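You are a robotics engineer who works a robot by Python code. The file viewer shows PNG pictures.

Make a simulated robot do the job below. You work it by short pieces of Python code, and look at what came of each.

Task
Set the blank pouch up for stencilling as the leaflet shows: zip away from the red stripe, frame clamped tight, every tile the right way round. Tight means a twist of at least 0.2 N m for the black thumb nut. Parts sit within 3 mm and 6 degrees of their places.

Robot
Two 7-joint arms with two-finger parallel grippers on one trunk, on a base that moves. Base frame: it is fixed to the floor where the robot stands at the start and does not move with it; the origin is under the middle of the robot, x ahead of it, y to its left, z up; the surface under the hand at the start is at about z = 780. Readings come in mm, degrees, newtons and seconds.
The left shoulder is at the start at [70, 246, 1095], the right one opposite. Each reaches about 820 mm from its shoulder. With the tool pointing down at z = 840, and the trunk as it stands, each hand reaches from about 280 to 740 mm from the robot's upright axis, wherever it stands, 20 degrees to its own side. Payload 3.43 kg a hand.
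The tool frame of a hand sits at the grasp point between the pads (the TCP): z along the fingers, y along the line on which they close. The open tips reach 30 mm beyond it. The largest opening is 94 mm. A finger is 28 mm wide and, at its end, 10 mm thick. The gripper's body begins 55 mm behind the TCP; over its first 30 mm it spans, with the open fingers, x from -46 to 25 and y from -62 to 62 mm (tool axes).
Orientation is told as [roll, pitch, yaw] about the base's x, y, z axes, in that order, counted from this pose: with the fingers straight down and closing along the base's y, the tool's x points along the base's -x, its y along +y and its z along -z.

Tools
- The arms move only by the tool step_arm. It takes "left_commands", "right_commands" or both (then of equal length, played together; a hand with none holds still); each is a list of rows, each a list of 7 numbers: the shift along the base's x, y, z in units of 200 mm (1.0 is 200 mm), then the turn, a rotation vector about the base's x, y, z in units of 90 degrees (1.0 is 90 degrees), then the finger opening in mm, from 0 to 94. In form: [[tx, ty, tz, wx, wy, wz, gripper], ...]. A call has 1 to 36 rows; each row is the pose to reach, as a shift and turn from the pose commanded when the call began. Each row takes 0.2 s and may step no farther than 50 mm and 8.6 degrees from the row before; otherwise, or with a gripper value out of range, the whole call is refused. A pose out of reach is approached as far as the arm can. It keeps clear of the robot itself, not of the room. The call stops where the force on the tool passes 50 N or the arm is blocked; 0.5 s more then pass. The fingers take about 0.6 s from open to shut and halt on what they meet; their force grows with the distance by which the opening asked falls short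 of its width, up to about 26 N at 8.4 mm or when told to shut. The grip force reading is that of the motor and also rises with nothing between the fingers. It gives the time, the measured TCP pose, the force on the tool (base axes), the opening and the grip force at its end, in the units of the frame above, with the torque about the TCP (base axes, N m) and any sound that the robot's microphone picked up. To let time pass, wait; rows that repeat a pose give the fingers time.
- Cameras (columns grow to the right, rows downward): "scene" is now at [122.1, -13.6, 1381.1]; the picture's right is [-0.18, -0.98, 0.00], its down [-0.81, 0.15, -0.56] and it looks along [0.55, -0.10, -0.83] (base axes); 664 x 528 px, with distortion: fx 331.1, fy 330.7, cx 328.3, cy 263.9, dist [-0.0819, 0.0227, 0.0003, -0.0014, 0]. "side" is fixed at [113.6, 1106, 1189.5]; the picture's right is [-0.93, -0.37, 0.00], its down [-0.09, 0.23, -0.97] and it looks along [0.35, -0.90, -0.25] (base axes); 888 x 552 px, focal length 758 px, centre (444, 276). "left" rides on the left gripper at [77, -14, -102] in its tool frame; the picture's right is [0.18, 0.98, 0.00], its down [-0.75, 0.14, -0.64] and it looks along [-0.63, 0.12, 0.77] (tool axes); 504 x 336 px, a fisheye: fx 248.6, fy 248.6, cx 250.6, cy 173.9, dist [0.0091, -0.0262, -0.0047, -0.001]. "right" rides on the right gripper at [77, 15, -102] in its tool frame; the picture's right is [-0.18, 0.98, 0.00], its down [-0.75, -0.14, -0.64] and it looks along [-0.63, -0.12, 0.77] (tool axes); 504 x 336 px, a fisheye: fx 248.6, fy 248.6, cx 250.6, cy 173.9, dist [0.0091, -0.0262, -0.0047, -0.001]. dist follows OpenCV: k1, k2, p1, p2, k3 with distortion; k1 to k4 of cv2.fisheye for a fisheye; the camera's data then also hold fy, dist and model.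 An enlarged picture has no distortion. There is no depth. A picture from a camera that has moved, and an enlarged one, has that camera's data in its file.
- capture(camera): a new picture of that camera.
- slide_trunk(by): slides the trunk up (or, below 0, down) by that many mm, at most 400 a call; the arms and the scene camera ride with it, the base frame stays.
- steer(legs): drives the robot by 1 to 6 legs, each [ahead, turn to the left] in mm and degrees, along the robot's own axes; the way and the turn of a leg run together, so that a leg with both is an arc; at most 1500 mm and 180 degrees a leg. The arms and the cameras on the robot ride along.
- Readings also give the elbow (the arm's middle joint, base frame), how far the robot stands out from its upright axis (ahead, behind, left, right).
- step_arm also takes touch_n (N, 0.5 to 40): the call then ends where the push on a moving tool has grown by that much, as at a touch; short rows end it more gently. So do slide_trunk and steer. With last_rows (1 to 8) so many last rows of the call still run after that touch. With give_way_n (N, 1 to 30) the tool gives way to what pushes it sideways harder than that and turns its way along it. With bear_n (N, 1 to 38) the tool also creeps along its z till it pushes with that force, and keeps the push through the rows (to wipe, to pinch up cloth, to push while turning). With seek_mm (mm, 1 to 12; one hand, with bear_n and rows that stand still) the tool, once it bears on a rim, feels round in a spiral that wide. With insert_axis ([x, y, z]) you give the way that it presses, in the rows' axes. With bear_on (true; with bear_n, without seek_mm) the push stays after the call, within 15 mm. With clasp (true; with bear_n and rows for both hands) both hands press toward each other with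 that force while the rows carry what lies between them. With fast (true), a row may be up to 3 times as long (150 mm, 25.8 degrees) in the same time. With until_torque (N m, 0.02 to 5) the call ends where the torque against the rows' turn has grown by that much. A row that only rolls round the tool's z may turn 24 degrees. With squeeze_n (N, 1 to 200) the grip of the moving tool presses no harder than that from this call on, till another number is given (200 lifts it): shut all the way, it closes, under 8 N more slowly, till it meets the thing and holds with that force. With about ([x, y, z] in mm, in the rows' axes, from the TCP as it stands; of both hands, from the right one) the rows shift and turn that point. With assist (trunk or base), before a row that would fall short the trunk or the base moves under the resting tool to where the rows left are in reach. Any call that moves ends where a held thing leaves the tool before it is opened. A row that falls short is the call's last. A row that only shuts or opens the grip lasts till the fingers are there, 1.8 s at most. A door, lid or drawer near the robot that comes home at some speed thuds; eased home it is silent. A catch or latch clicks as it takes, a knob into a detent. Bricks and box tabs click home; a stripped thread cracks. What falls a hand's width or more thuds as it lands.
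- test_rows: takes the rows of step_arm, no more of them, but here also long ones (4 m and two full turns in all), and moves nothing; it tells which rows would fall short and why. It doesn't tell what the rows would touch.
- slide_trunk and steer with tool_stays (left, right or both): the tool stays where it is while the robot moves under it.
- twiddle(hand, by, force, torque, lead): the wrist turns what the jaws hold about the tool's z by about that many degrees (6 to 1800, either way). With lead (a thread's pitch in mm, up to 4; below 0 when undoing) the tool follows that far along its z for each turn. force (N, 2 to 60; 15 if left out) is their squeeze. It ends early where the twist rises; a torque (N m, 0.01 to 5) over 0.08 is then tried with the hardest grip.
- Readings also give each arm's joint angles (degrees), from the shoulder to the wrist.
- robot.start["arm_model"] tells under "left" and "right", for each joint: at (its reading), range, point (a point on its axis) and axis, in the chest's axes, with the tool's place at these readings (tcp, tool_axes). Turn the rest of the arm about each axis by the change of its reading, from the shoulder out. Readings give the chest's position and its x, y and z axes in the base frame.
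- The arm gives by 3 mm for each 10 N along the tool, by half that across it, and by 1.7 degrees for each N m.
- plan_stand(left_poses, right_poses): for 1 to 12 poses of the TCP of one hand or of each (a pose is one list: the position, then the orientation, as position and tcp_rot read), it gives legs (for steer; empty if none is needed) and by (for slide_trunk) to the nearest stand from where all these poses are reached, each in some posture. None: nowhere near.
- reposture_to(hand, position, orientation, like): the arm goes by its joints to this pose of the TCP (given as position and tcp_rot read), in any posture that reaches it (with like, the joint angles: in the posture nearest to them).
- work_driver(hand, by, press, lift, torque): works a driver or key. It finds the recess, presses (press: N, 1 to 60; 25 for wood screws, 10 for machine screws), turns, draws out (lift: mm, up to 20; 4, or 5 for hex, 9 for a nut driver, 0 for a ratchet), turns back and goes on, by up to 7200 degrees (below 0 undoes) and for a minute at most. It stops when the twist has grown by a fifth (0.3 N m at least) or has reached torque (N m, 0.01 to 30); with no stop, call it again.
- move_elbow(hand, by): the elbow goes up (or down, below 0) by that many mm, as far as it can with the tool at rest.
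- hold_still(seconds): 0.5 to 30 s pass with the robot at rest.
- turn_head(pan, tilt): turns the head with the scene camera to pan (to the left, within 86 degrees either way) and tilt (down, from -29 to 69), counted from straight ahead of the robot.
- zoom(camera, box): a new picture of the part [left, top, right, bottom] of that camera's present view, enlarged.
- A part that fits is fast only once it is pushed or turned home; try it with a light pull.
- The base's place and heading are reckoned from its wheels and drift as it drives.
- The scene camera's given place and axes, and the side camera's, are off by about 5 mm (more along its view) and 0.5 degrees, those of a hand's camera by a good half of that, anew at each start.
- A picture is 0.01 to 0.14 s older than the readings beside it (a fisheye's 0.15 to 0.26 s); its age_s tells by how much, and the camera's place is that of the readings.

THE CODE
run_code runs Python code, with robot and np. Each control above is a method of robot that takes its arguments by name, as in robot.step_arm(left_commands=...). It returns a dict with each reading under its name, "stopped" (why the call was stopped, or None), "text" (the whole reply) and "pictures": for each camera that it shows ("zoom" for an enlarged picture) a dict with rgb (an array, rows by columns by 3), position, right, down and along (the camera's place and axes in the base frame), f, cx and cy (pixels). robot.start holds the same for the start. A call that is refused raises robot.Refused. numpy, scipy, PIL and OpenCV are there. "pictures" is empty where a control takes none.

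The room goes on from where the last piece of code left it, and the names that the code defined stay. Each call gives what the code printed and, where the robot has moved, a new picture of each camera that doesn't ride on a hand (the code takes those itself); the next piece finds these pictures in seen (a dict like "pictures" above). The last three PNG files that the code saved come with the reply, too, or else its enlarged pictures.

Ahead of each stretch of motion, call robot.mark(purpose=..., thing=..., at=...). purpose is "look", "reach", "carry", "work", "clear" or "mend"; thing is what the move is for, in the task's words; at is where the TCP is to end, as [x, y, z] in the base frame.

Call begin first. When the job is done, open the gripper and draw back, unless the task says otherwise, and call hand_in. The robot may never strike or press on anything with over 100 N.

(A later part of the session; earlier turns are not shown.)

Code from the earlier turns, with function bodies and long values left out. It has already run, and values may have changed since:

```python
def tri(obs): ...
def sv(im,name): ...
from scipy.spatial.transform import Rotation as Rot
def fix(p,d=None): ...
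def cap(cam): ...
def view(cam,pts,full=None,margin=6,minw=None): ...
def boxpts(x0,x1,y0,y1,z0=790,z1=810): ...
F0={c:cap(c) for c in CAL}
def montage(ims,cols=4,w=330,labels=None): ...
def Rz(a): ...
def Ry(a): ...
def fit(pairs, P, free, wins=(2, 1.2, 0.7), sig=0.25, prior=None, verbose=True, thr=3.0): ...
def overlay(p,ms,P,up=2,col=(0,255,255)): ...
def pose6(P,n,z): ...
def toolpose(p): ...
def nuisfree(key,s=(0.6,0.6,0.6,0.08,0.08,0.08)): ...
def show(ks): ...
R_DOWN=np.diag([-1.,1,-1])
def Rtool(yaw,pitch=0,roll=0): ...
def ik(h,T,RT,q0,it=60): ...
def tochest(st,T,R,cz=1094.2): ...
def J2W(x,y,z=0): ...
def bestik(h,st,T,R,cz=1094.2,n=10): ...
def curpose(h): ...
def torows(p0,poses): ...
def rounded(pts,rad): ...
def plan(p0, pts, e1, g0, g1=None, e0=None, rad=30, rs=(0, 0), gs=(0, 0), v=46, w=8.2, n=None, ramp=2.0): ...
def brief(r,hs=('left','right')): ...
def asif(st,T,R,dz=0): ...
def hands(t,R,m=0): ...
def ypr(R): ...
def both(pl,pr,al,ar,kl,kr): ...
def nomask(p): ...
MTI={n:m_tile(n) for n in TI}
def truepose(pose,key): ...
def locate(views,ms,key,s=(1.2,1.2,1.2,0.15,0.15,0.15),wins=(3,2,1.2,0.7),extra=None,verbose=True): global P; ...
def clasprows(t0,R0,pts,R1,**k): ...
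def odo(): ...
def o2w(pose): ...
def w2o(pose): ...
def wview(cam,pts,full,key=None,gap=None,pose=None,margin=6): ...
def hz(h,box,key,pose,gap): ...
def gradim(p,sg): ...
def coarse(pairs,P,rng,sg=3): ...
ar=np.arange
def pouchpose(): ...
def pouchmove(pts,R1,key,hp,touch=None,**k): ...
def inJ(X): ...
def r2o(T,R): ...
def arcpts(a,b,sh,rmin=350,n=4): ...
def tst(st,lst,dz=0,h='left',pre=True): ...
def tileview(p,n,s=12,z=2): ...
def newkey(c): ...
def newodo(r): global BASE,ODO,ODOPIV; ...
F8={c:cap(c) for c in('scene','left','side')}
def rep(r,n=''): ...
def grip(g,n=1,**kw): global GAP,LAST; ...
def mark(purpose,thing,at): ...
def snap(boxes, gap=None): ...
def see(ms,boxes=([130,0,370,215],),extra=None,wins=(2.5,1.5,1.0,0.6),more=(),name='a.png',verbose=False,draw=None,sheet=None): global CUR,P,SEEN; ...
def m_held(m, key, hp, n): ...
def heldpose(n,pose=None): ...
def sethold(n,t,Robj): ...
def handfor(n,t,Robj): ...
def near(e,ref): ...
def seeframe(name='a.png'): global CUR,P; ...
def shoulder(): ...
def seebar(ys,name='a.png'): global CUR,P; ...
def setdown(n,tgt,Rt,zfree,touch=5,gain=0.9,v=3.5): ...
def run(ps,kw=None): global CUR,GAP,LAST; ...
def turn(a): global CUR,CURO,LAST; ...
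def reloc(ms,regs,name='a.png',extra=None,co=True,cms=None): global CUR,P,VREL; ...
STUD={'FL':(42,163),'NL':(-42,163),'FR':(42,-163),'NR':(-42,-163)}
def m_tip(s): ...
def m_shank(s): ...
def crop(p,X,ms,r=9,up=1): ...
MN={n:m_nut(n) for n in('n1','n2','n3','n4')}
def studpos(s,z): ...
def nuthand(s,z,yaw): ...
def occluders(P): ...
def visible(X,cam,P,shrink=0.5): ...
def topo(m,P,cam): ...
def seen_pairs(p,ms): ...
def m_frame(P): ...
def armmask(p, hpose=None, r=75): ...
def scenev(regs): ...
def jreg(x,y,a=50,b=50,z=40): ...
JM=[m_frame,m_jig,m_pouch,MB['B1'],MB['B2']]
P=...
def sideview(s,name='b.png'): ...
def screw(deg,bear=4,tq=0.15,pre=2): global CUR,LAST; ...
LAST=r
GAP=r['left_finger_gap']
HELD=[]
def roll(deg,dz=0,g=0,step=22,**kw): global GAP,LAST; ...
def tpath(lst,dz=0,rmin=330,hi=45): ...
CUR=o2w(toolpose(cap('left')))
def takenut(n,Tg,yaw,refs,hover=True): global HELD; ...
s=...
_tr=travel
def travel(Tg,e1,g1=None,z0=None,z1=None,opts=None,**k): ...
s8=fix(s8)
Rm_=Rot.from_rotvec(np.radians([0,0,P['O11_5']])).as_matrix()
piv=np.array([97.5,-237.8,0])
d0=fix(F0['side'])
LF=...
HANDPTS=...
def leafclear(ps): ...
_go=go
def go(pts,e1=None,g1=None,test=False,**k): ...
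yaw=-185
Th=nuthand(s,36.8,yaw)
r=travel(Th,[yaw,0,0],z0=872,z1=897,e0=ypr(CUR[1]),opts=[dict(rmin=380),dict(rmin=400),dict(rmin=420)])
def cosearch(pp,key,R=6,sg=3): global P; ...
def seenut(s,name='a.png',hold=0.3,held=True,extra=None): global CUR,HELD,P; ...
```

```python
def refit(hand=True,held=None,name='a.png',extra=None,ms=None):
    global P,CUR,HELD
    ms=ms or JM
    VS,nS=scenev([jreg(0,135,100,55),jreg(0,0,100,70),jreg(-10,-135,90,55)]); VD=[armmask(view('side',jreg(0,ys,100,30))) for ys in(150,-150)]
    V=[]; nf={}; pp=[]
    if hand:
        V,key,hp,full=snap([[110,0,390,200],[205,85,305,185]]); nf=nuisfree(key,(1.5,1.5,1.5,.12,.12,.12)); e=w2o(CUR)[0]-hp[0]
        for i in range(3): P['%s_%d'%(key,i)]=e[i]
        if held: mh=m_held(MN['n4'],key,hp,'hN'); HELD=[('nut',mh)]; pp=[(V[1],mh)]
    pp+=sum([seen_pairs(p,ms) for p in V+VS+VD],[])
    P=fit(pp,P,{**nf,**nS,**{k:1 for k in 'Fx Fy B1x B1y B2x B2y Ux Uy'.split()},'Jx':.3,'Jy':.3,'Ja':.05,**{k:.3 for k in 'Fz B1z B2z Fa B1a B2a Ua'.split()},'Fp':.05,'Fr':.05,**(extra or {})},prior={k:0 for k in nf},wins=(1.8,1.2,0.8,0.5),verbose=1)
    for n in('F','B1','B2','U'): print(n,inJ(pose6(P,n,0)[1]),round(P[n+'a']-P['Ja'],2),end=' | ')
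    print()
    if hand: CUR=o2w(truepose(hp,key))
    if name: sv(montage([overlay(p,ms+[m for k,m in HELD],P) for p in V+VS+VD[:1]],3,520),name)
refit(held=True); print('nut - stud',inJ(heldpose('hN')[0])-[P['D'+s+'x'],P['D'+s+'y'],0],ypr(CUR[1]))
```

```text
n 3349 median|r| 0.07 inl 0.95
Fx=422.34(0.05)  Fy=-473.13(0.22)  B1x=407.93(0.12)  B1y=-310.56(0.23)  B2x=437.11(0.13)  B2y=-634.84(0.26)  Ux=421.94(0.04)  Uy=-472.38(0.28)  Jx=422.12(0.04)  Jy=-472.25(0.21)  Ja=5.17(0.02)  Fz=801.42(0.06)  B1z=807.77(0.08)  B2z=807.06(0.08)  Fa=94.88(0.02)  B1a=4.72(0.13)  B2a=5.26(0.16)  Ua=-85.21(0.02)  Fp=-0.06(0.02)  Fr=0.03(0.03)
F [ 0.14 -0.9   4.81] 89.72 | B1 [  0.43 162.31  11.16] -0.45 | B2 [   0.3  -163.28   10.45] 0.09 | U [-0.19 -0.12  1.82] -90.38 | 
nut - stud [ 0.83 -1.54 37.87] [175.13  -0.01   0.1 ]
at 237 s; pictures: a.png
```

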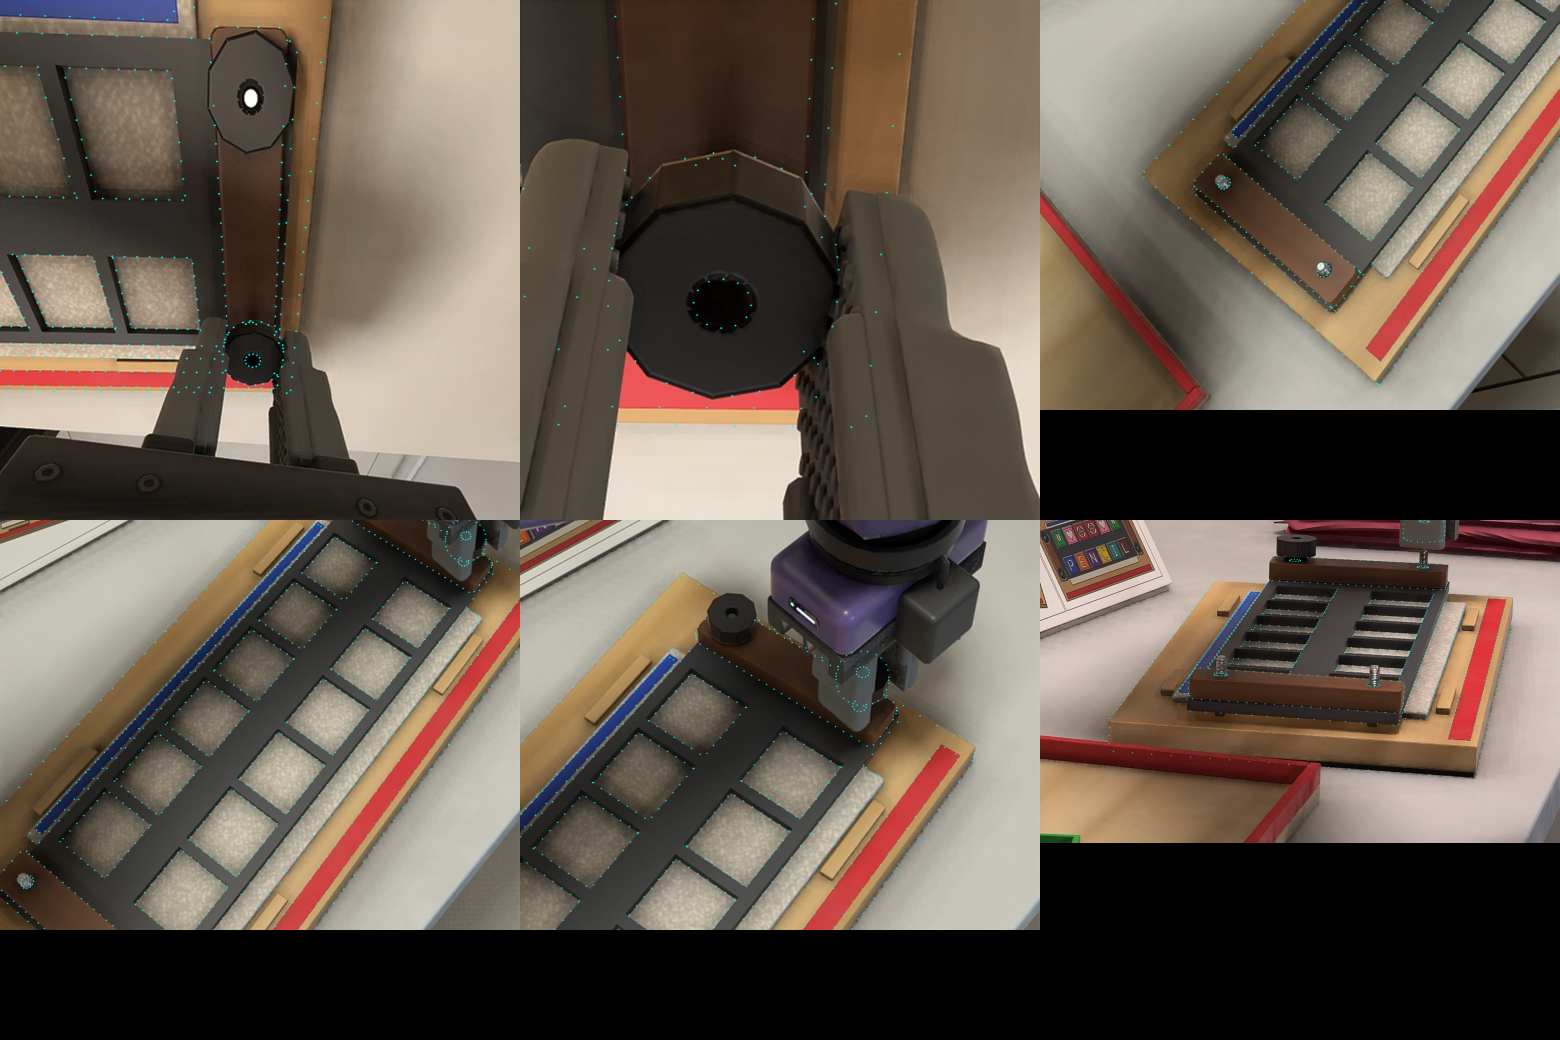

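```python
def nutdown(s,gain=0.85,zend=27.0):
    t=heldpose('hN')[0]; e=studpos(s,0)-t; d=np.r_[e[:2]*gain,0]; z0=inJ(t)[2]; T0,R0=CUR; R1=Rtool(ypr(R0)[0]); free=z0-35
    ps=[(T0+d*0.8+[0,0,-free*0.4],R1,0),(T0+d+[0,0,-free],R1,0)]; z=35; st=1.0
    while z>zend+1e-6:
        z=max(zend,z-st); ps.append((T0+d+[0,0,z-z0],R1,0)); st=1.0 if z>32.5 else 1.8
    return run(ps,dict(touch_n=3))
r=nutdown(s); seenut(s)
```

```text
[8 rows] t 239.7 stop: stopped in row 8 (left hand): the force on the tool changed by as much as was asked; the commanded pose now lies on the row's line, as far along as the tool got F [-1.4, -1.2, -0.7] M [-0.01, 0.01, 0.02] gap 24.4 grip 26.7 q [97.9, -17.5, 53.7, 58.5, -40.0, -73.5, -60.3] cz 1167.7 left joints allow a turn about the tool's z of: [120.0, -60.0] | stopped in row 8 (left hand): the force on the tool changed by as much as was asked; the commanded pose now lies on the row's line, as far along as the tool got
coarse {'L68_0': np.float64(0.0), 'L68_1': np.float64(0.75), 'L68_2': np.float64(0.0)} peak/median 1.65
n 550 median|r| 0.06 inl 0.92
hNx=-3.60(0.19)  hNy=0.14(0.19)  hNz=-31.63(0.26)  hNa=112.35(5.86)
L68_0=-0.17  L68_1=0.63  L68_2=-0.04  S67_0=-0.02  S67_1=-0.22  S67_2=-0.26
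nut - stud [-0.19 -0.75 26.46] hand [174.98  -0.05   0.06] tcp-stud [-3.68  0.05 58.09]
at 240 s; pictures: scene, side, a.png
```

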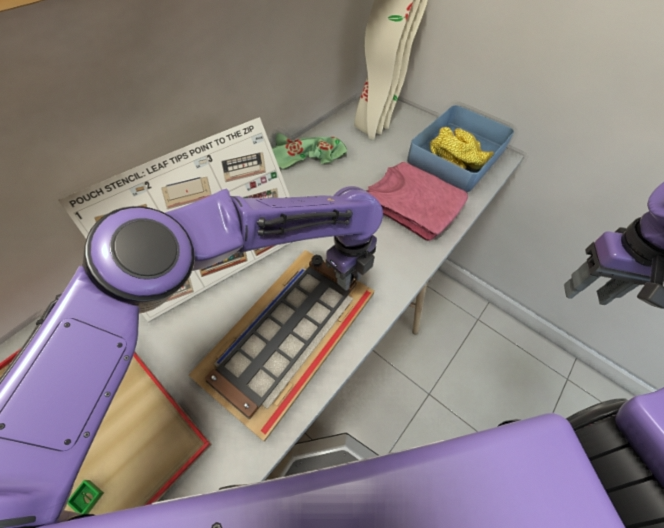

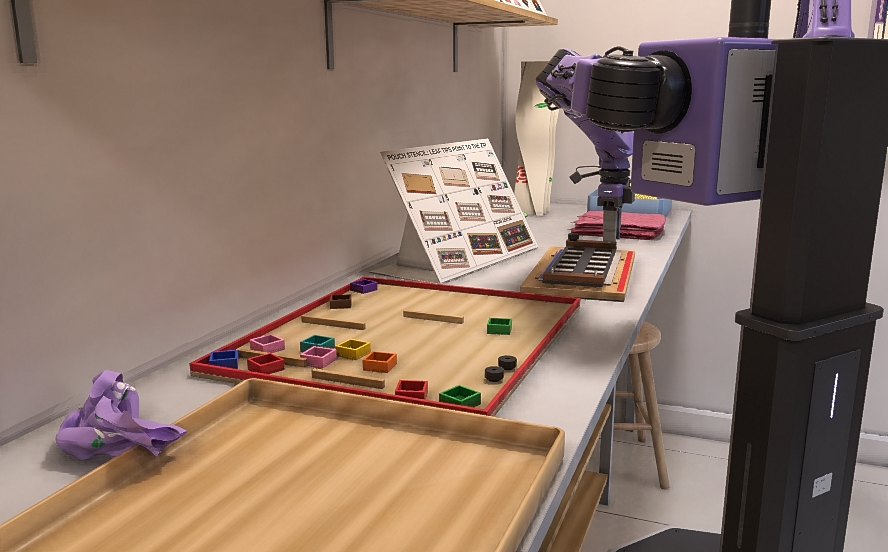

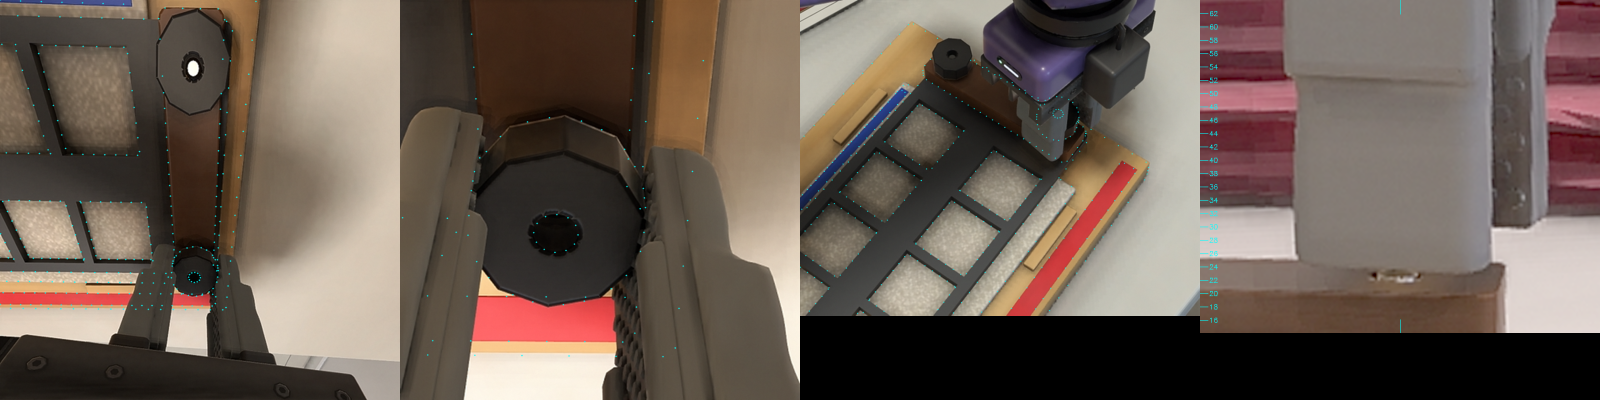

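```python
def zrot(a): return list(map(float,Rot.from_euler('z',a,degrees=True).as_rotvec()/(np.pi/2)))
def back_rows(deg,d=(0,0,0),g=34):
    d=list(map(float,odo()[0].T@np.asarray(d,float)/200)); n=int(np.ceil(abs(deg)/23.5)); rows=[[0,0,0,0,0,0,g]]
    if np.linalg.norm(d)>0: rows.append(d+zrot(np.sign(deg)*8)+[g]); a0=np.sign(deg)*8; n=int(np.ceil((abs(deg)-8)/23.5))
    else: a0=0
    return rows+[d+zrot(a0+(deg-a0)*(i+1)/n)+[g] for i in range(n)]+[d+zrot(deg)+[0]],d
def stroke_rows(back,fwd,d=(0,0,0)):
    rows,d=back_rows(back,d); n=int(np.ceil(fwd/23.5))
    return rows+[d+zrot(back-fwd*(i+1)/n)+[0] for i in range(n)]
mark('work','black thumb nut',studpos(s,58))
d=Rz(P['Ja'])@[3.55,-0.45,0]
print(robot.test_rows(left_commands=stroke_rows(150,225,d))['text'])
print(robot.test_rows(left_commands=stroke_rows(110,200,d))['text'])
```

```text
every row is in reach
every row is in reach
at 240 s; pictures: scene, side
```

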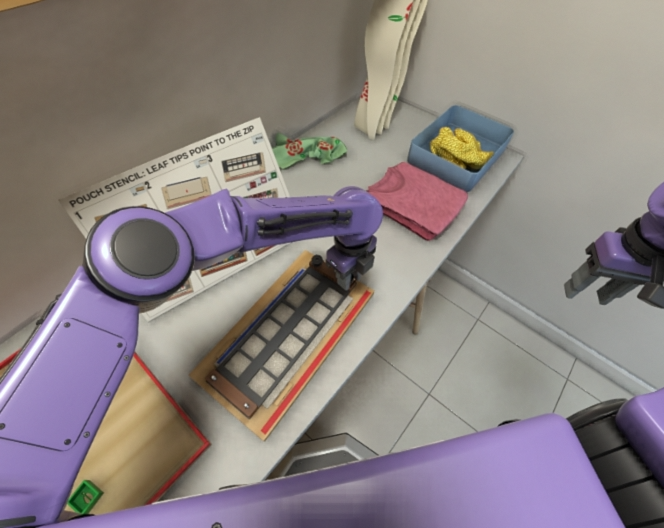

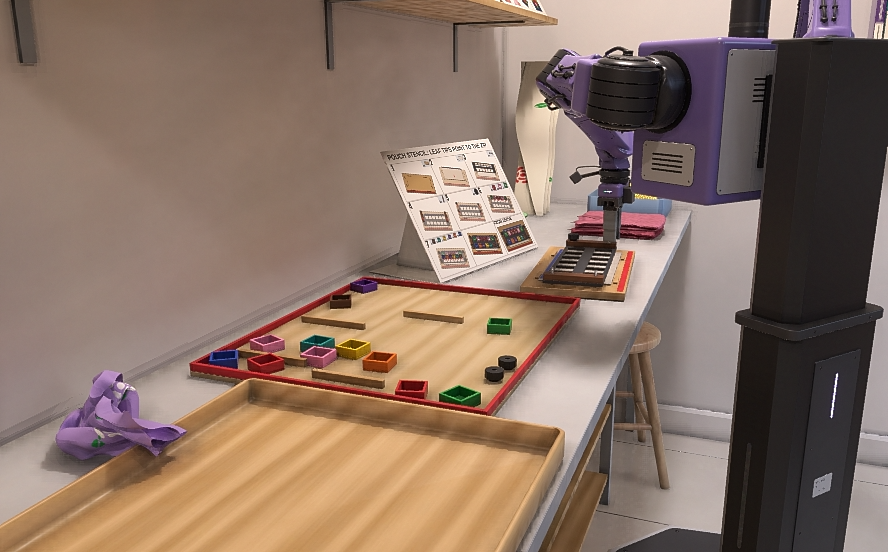

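```python
def steprows(rows,**kw):
    global LAST,GAP
    r=robot.step_arm(left_commands=rows,**kw); LAST=r; GAP=rows[-1][6]; rep(r,len(rows)); return r
r=steprows(back_rows(144,d)[0])
if r['stopped'] is None: r=screw(216,bear=4,tq=0.15,pre=1)
if r['stopped'] is None: r=steprows(stroke_rows(216,216))
seenut(s,hold=3); sideview(s,'b.png');
```

```text
[9 rows] t 242.5 stop: None F [-0.4, -1.1, 0.1] M [-0.02, 0.0, 0.01] gap 25.2 grip 25.8 q [99.3, -18.7, 51.1, 58.1, -37.2, -72.3, 82.2] cz 1168.1 left joints allow a turn about the tool's z of: [270.0, -50.0]
[11 rows] t 245.3 stop: None F [1.4, -1.0, 3.6] M [0.03, 0.0, 0.0] gap 24.7 grip 25.8 q [86.4, -11.9, 71.1, 57.8, -58.0, -86.5, -124.3] cz 1168.1 left joints allow a turn about the tool's z of: [50.0, -210.0]
[22 rows] t 251.1 stop: None F [2.7, -4.5, 1.6] M [-0.03, 0.08, -0.01] gap 24.2 grip 26.1 q [80.7, -10.2, 79.9, 57.9, -65.2, -93.0, -122.0] cz 1165.9 left joints allow a turn about the tool's z of: [50.0, -270.0]
coarse {'L70_0': np.float64(-0.75), 'L70_1': np.float64(0.75), 'L70_2': np.float64(0.0)} peak/median 1.41
n 514 median|r| 0.08 inl 0.93
hNx=-3.60(1.44)  hNy=1.26(0.62)  hNz=-31.80(2.36)  hNa=113.10(13.59)
L70_0=-0.51  L70_1=1.03  L70_2=-0.66  S69_0=-0.25  S69_1=-0.16  S69_2=0.07
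nut - stud [-1.29 -4.19 24.95] hand [103.04  -0.03   0.28] tcp-stud [-0.38 -0.46 56.75]
at 251 s; pictures: scene, side, a.png, b.png
```

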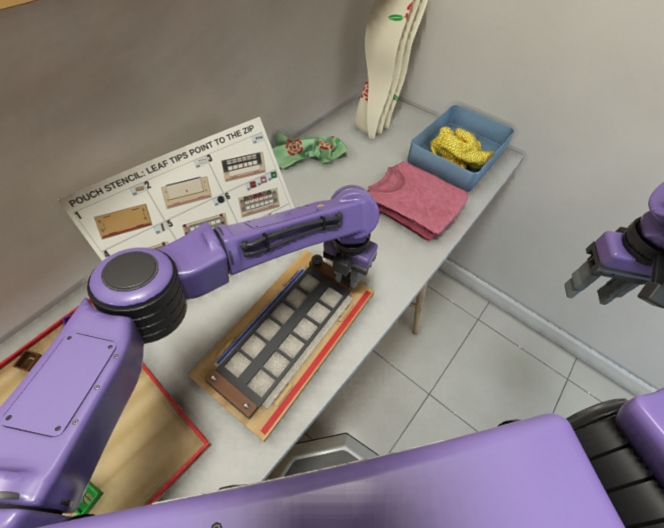

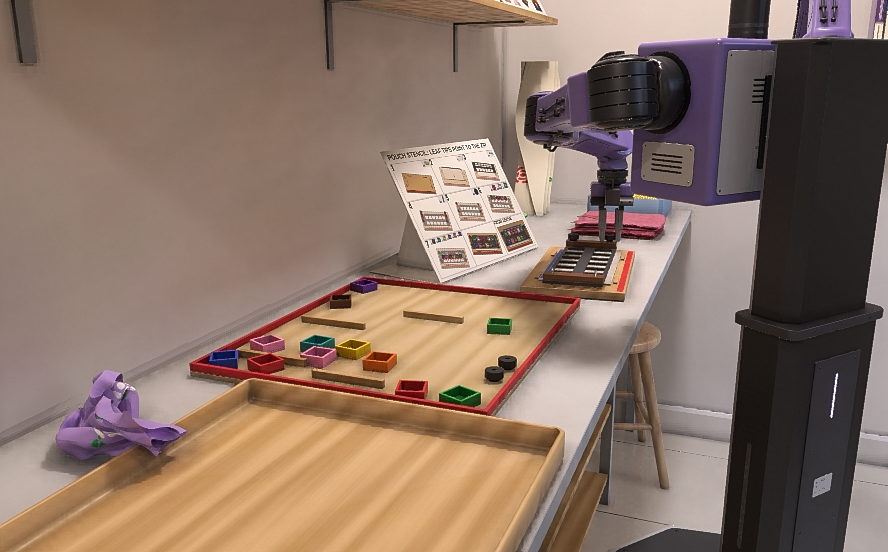

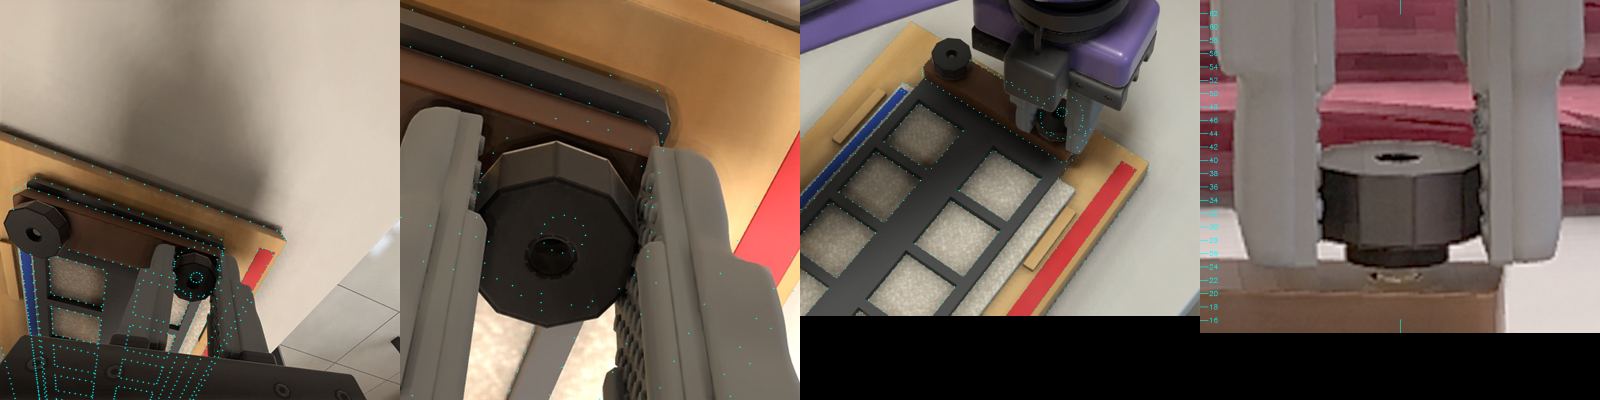

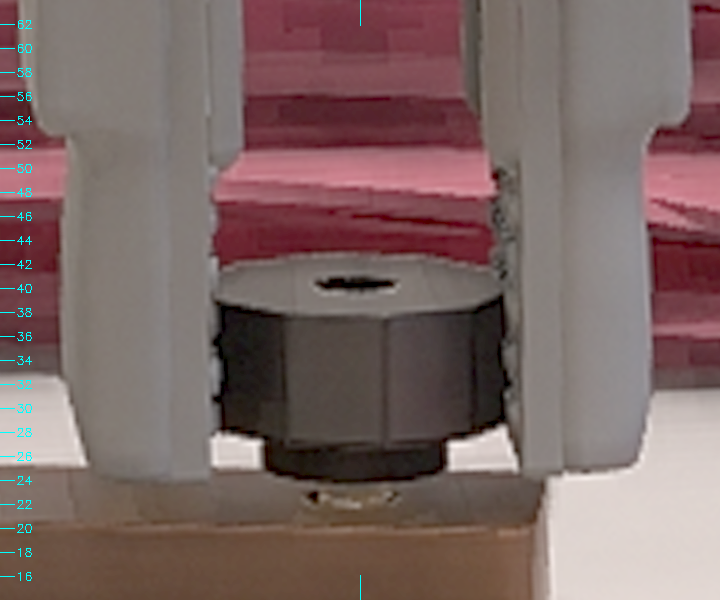

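```python
print(LAST['left_elbow'])
for i in range(4):
    r=steprows(stroke_rows(216,216,[0.15,-0.35,0.2] if i==0 else (0,0,0)))
    if r['stopped'] or np.linalg.norm(r['left_force'])>9: break
print(LAST['left_elbow']); a=sideview(s,None); sv(np.hstack([a,sideview('FR',None)]),'a.png')
```

```text
[472.3, -308.2, 1116.0]
[22 rows] t 257.7 stop: None F [1.8, -2.9, 1.1] M [-0.05, 0.15, 0.0] gap 25.4 grip 26.2 q [80.6, -10.6, 79.9, 57.4, -65.4, -93.4, -121.8] cz 1166.8 left joints allow a turn about the tool's z of: [50.0, -270.0]
[22 rows] t 263.5 stop: None F [1.0, -1.7, 0.2] M [-0.07, -0.02, 0.07] gap 25.9 grip 26.1 q [80.3, -10.4, 80.2, 57.5, -65.8, -93.4, -121.8] cz 1168.0 left joints allow a turn about the tool's z of: [50.0, -270.0]
[22 rows] t 269.0 stop: None F [0.2, -2.1, 0.6] M [-0.01, 0.04, 0.02] gap 26.0 grip 25.5 q [79.7, -10.3, 80.8, 57.6, -66.3, -93.8, -121.6] cz 1168.6 left joints allow a turn about the tool's z of: [50.0, -280.0]
[22 rows] t 275.0 stop: None F [1.1, -2.0, -0.2] M [0.0, -0.05, 0.02] gap 25.5 grip 25.8 q [80.3, -10.2, 80.4, 58.1, -66.0, -93.6, -121.6] cz 1165.7 left joints allow a turn about the tool's z of: [50.0, -280.0]
[471.0, -307.1, 1115.5]
at 275 s; pictures: scene, side, a.png
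```

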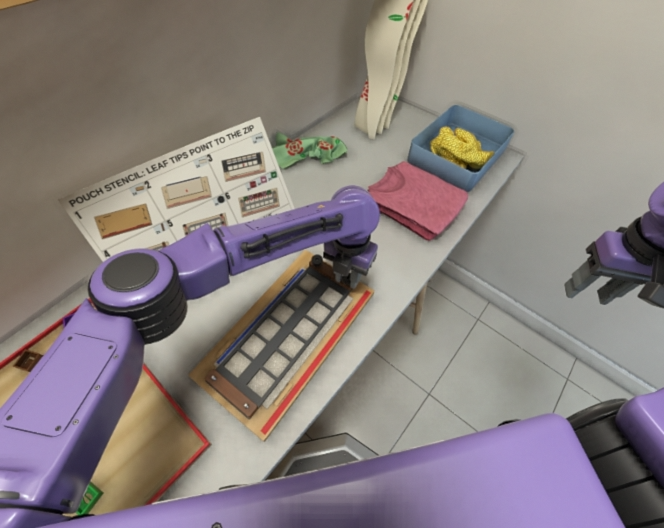

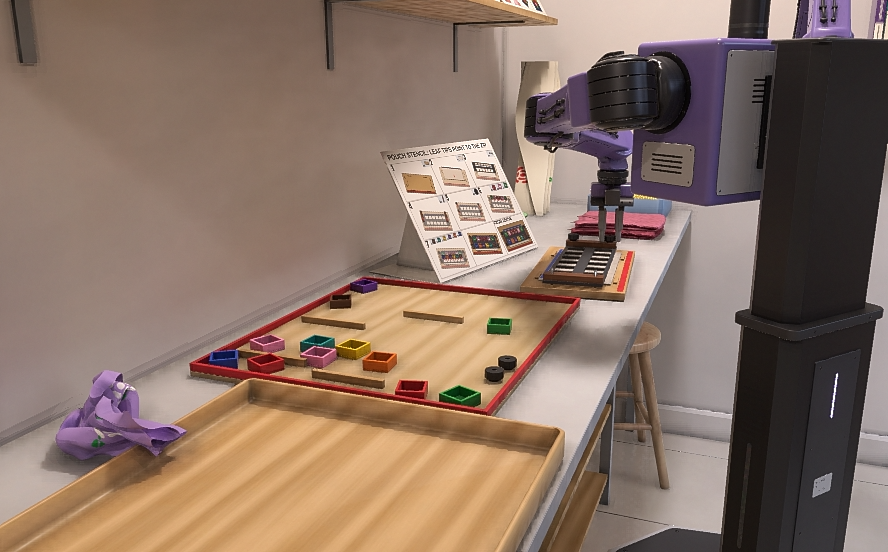

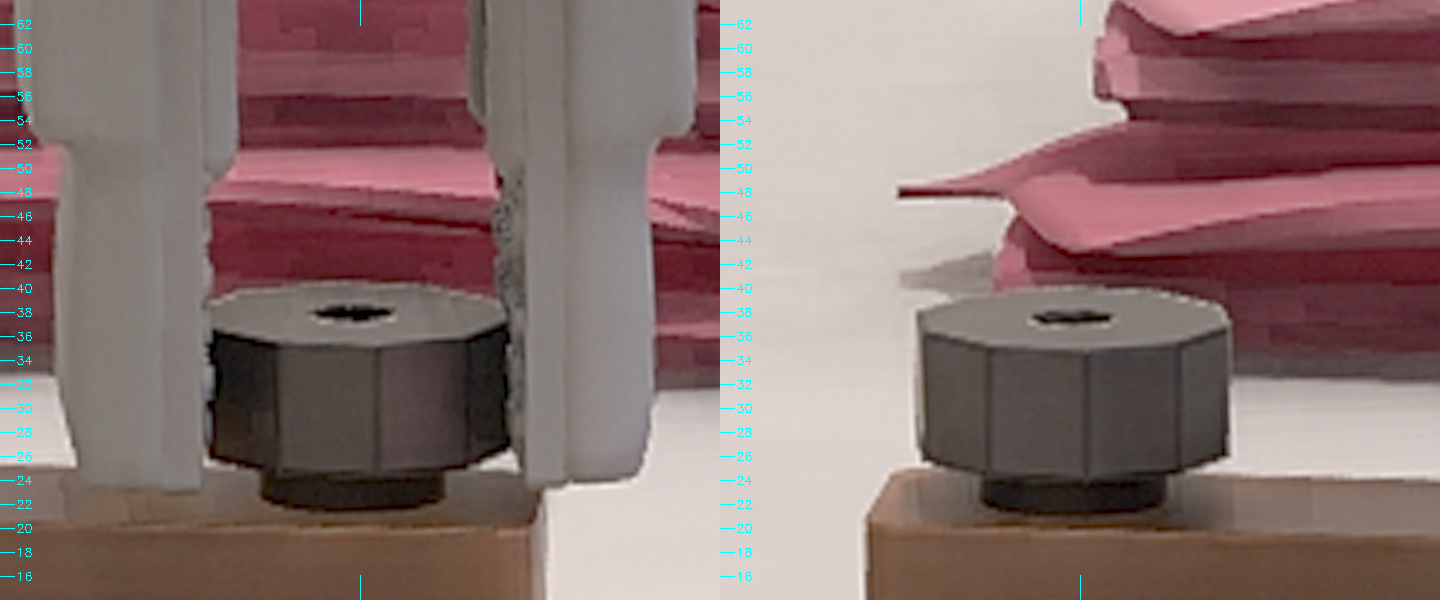

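```python
mark('clear','black thumb nut',studpos(s,145)); r=grip(35)
r=robot.slide_trunk(by=85); LAST=r; rep(r)
P.update(n3x=studpos('NR',0)[0],n3y=studpos('NR',0)[1],n3z=P['Jz']+22.9); GONE=set(); HELD=[]
CUR=o2w(toolpose(cap('left'))); refit(hand=False,name=None,extra={'Jx':1,'Jy':1,'Ja':.2})
V=see(JM,boxes=([110,0,390,215],),wins=(3.5,2.5,1.5,1,0.6),name=None)
n='n1'; show('n1a n2a')
for y in(-81.2,-117.2,-45.2,-153.2):
    print(y,end=': '); _tr([P[n+'x'],P[n+'y'],P['zf']+36],[y,0,0],35,CUR[0][2]+1,868,test='only',e0=near(ypr(CUR[1]),-257),lift=1)
```

```text
[1 rows] t 275.9 stop: None F [0.3, 0.4, 0.2] M [0.01, -0.01, -0.01] gap 35.2 grip 0.1 q [80.4, -10.2, 80.4, 58.1, -65.9, -93.6, -121.5] cz 1165.7 left joints allow a turn about the tool's z of: [50.0, -280.0]
[ rows] t 277.6 stop: None F [-0.5, 0.1, 0.0] M [0.0, 0.0, -0.01] gap 35.2 grip 0.0 q [80.2, -10.3, 80.5, 57.9, -66.1, -93.7, -121.6] cz 1251.4 
n 3153 median|r| 0.06 inl 0.96
Fx=422.73(0.06)  Fy=-472.73(0.28)  B1x=408.09(0.13)  B1y=-309.98(0.28)  B2x=437.67(0.14)  B2y=-634.55(0.31)  Ux=422.28(0.04)  Uy=-471.94(0.33)  Jx=422.50(0.04)  Jy=-471.94(0.29)  Ja=5.23(0.02)  Fz=801.35(0.07)  B1z=807.73(0.09)  B2z=806.97(0.09)  Fa=94.95(0.02)  B1a=4.74(0.13)  B2a=5.45(0.15)  Ua=-85.15(0.02)  Fp=-0.06(0.02)  Fr=0.05(0.03)
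F [ 0.16 -0.81  4.73] 89.72 | B1 [  0.4  162.6   11.12] -0.48 | B2 [   0.3  -163.31   10.36] 0.23 | U [-0.22  0.02  1.82] -90.38 | 
n 363 median|r| 0.17 inl 0.78

hand [ 394.79 -638.6   937.81] [102.88  -0.04   0.08] off plan [0.04 1.36 0.16] [0.03 0.   0.05]
n1a=26.78  n2a=18.26
-81.2: leaflet 103 25 every row is in reach
-117.2: leaflet 108 24 every row is in reach
-45.2: leaflet 102 29 left hand would fall short: row 24 (row 24: joint 2, 7 at its end (1 is at the shoulder); short by 24.0 mm and 212.0 degrees; another posture of the arm reaches the last pose; with assist the robot looks for a place from which the rows are in reach)
-153.2: leaflet 107 24 every row is in reach
at 278 s; pictures: scene, side, 679_zoom.png, 681_zoom.png, 683_zoom.png
```

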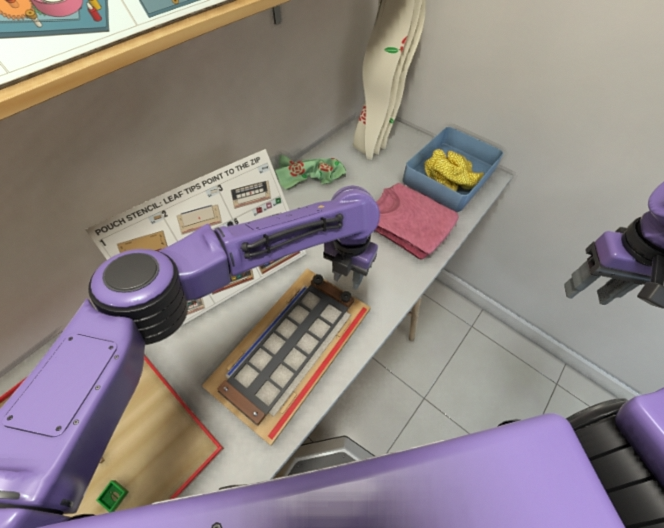

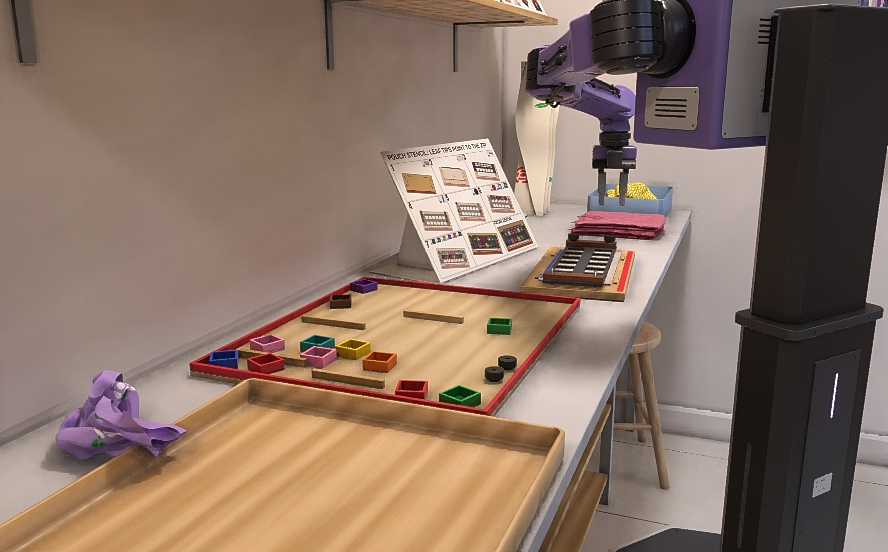

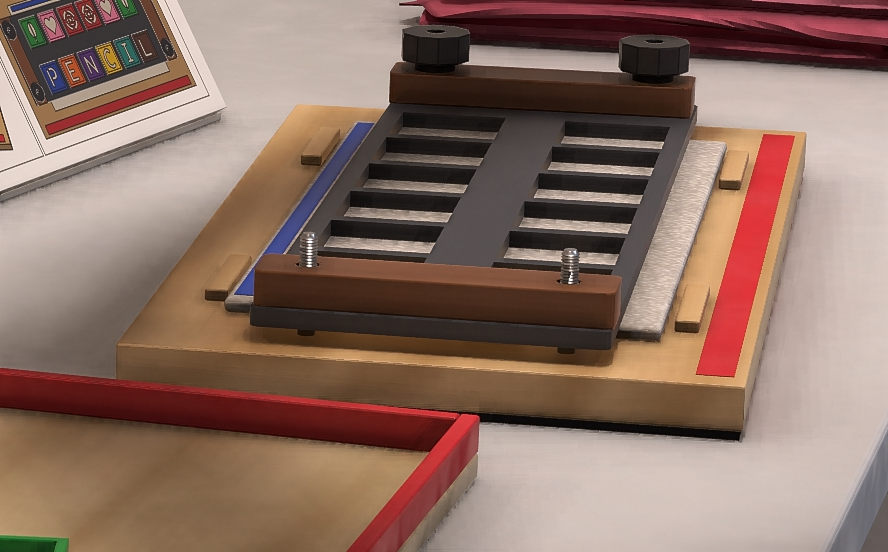

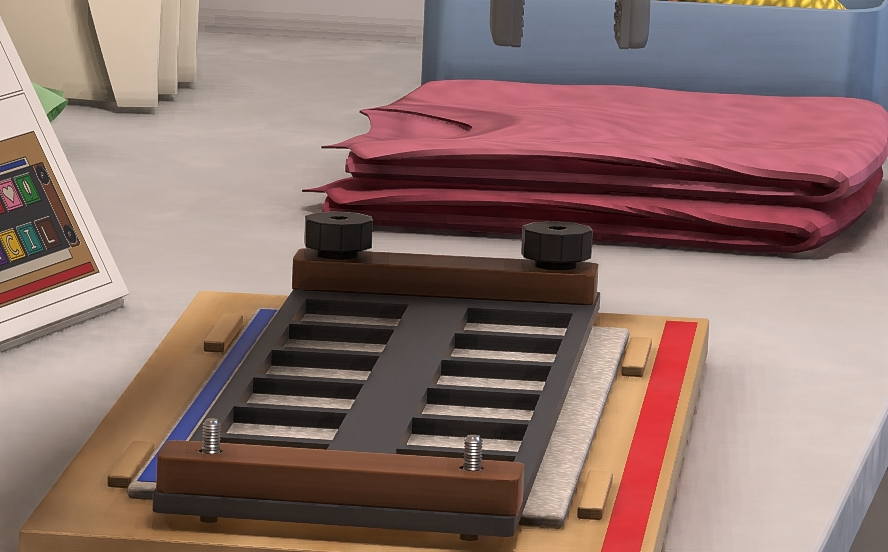

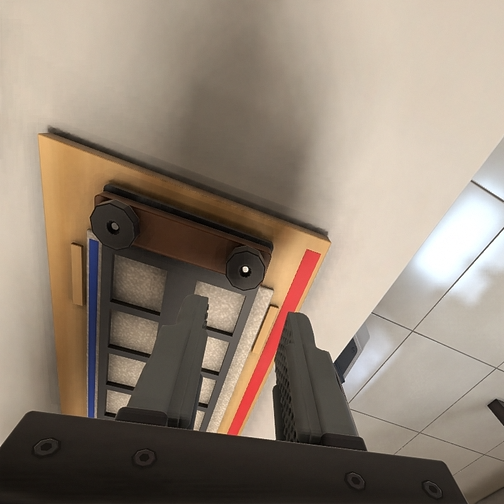

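```python
n='n1'; yaw=-189.2; Tg=np.array([P[n+'x'],P[n+'y'],P['zf']+35]); mark('reach','black thumb nut',Tg)
sh=shoulder(); b=np.r_[Tg[:2],872]; pts=arcpts(CUR[0],b,sh,330,3)+[b,Tg+[0,0,15]]
r=go(pts,[yaw,0,0],33,e0=near(ypr(CUR[1]),-257),rad=[100,100,100,14],rs=(0,25),gs=(0,100),test=True)
if r:
    V=see([MN[n],MN['n2'],MTI['green1'],MTI['red2']],boxes=([60,0,440,220],),wins=(4,2.5,1.5,1,0.6)); print(CUR[0]-Tg,r['left_elbow'])
```

```text
[24 rows] t 282.9 stop: None F [0.0, -0.3, -0.2] M [-0.02, 0.02, -0.02] gap 33.6 grip 0.0 q [55.0, 135.5, 47.1, 120.7, -98.9, -22.7, -160.4] cz 1252.4 left joints allow a turn about the tool's z of: [80.0, -330.0]
n 184 median|r| 0.12 inl 0.83

hand [409.28 178.12 836.28] [171.24   0.06  -0.11] off plan [-0.95  1.1  -0.12] [ 0.1  -0.08  0.44]
[-0.95  1.1  14.88] [294.1, 193.0, 1344.3]
at 283 s; pictures: scene, side, a.png
```

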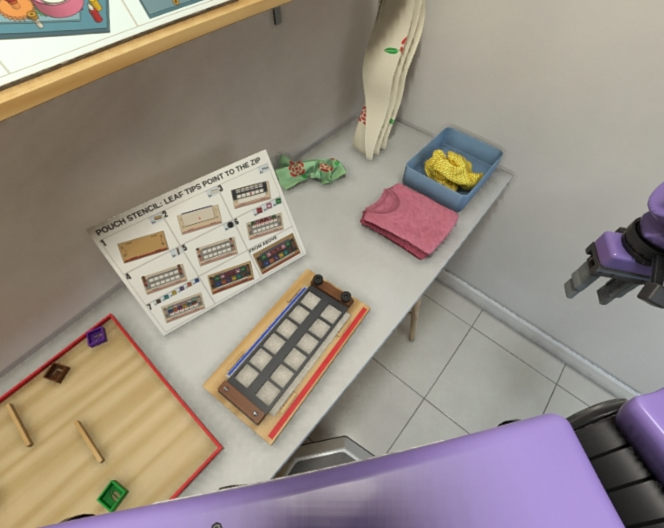

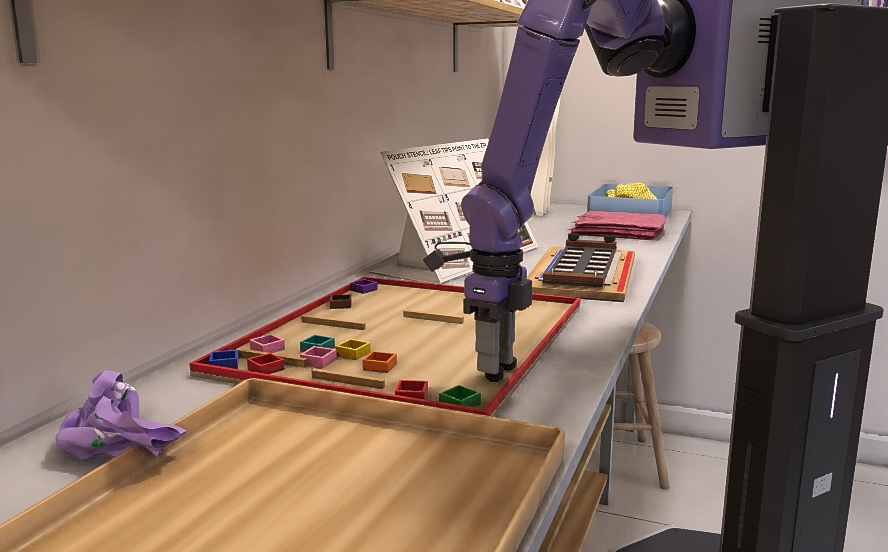

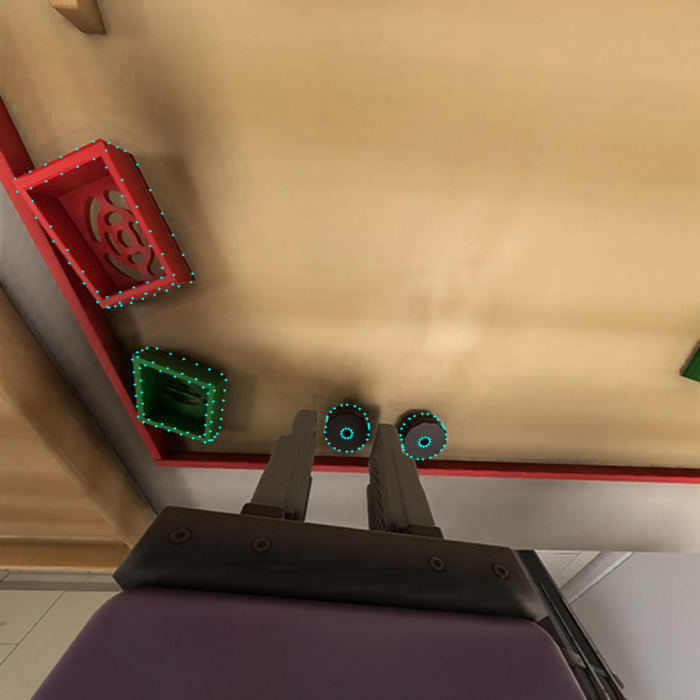

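```python
import inspect
mark('reach','thumb nut',Tg)
ok=takenut('n1',Tg,yaw,[MN['n2'],MTI['green1'],MTI['red2']]); print(ok,CUR[0],ypr(CUR[1]))
print(STUD, HELD, GONE)
```

```text
[4 rows] t 284.1 stop: None F [-0.3, -0.1, 0.7] M [0.0, 0.0, 0.01] gap 33.6 grip 0.1 q [53.9, 130.9, 45.8, 118.9, -103.6, -18.9, -155.6] cz 1251.4 left joints allow a turn about the tool's z of: [80.0, -330.0]
[1 rows] t 284.6 stop: None F [0.1, 0.2, 1.0] M [0.02, -0.02, 0.02] gap 24.9 grip 26.4 q [52.9, 130.1, 46.4, 118.5, -101.3, -18.2, -157.4] cz 1251.4 left joints allow a turn about the tool's z of: [80.0, -330.0]
n 114 median|r| 0.10 inl 0.95
n1x=410.15(0.21)  n1y=176.58(0.24)  n1a=23.89(4.89)
hand [410.33 176.81 821.77] [170.76  -0.2    0.34] off plan [ 0.11 -0.22  0.37] [-0.31  0.25 -0.04]
hNx=0.02  hNy=0.05  hNz=-35.37  hNa=-146.88  hNp=-0.35  hNr=0.18
True [410.33 176.81 821.77] [170.76  -0.2    0.34]
{'FL': (42, 163), 'NL': (-42, 163), 'FR': (42, -163), 'NR': (-42, -163)} [] {'n1'}
at 285 s; pictures: scene, side, c.png
```

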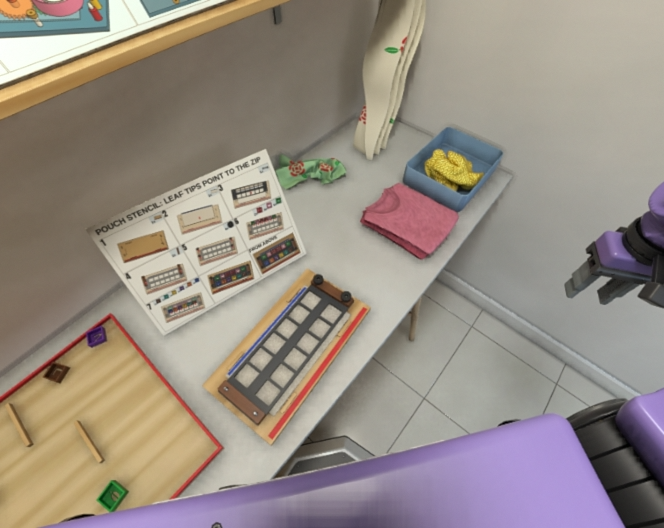

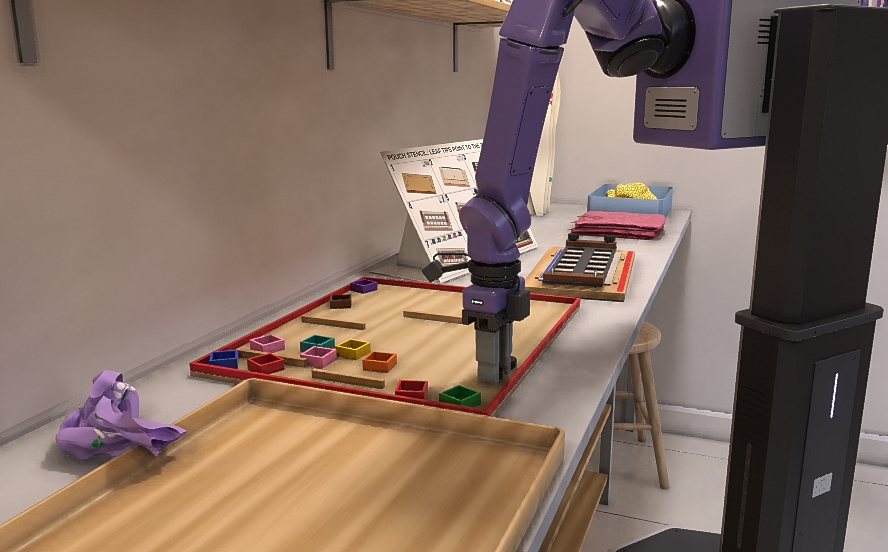

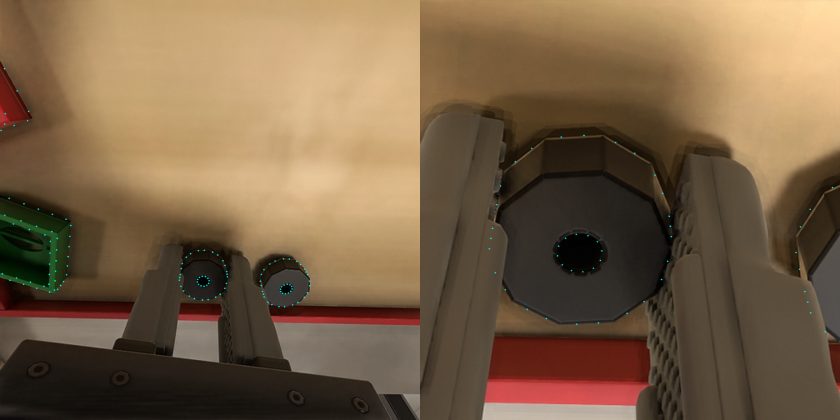

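```python
am=robot.start['arm_model']['left']
print([ (j.get('range')) for j in (am['joints'] if 'joints' in am else [])] or am)
for y in (-60,-20,10,30):
    T=nuthand('FL',36.5,y); print(y,T.round(1)); print(travel(T,[y,0,0],None,CUR[0][2]+50,T[2]+30,test='only',e0=[-189.2,0,0],opts=[dict(rmin=340)]))
```

```text
{'at': [150.83, 14.15, 30.71, 81.73, 2.5, -94.96, 56.2], 'range': [[-66.0, 170.0], [-23.0, 147.0], [-147.0, 147.0], [2.0, 144.0], [-164.0, 164.0], [-164.0, 164.0], [-172.0, 172.0]], 'point': [[69.9, 177.1, 0.1], [69.9, 246.3, 0.1], [110.9, 267.6, 73.6], [230.8, 302.4, 236.0], [334.4, 263.0, 242.4], [532.5, 159.6, 200.3], [532.6, 159.6, 145.3]], 'axis': [[0.0, -1.0, 0.0], [-0.8732, 0.0, 0.4874], [-0.4726, -0.2445, -0.8467], [0.3435, 0.8336, -0.4325], [-0.8711, 0.4549, 0.1849], [-0.7196, -0.4818, 0.5], [-0.0003, 0.0001, 1.0]], 'slides': [False, False, False, False, False, False, False], 'tcp': [532.6, 159.6, 10.3], 'tool_axes': [[-1.0, -0.0002, -0.0003], [-0.0002, 1.0, -0.0001], [0.0003, -0.0001, -1.0]]}
-60 [ 449.4 -305.8  868.5]
leaflet 105 19 every row is in reach
None
-20 [ 449.4 -305.8  868.5]
leaflet 114 24 every row is in reach
None
10 [ 449.5 -305.8  868.5]
leaflet 126 28 left hand would fall short: row 24, 25, 26, 27, 28 (row 24: joint 7 at its end (1 is at the shoulder); short by 5.0 mm and 68.0 degrees; another posture of the arm reaches the last pose; with assist the robot looks for a place from which the rows are in reach)
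None
30 [ 449.5 -305.8  868.5]
leaflet 118 30 left hand would fall short: row 24, 25, 26, 27, 28, 29, 30 (row 24: joint 7 at its end (1 is at the shoulder); short by 5.0 mm and 77.0 degrees; another posture of the arm reaches the last pose; with assist the robot looks for a place from which the rows are in reach)
None
at 285 s; pictures: scene, side
```

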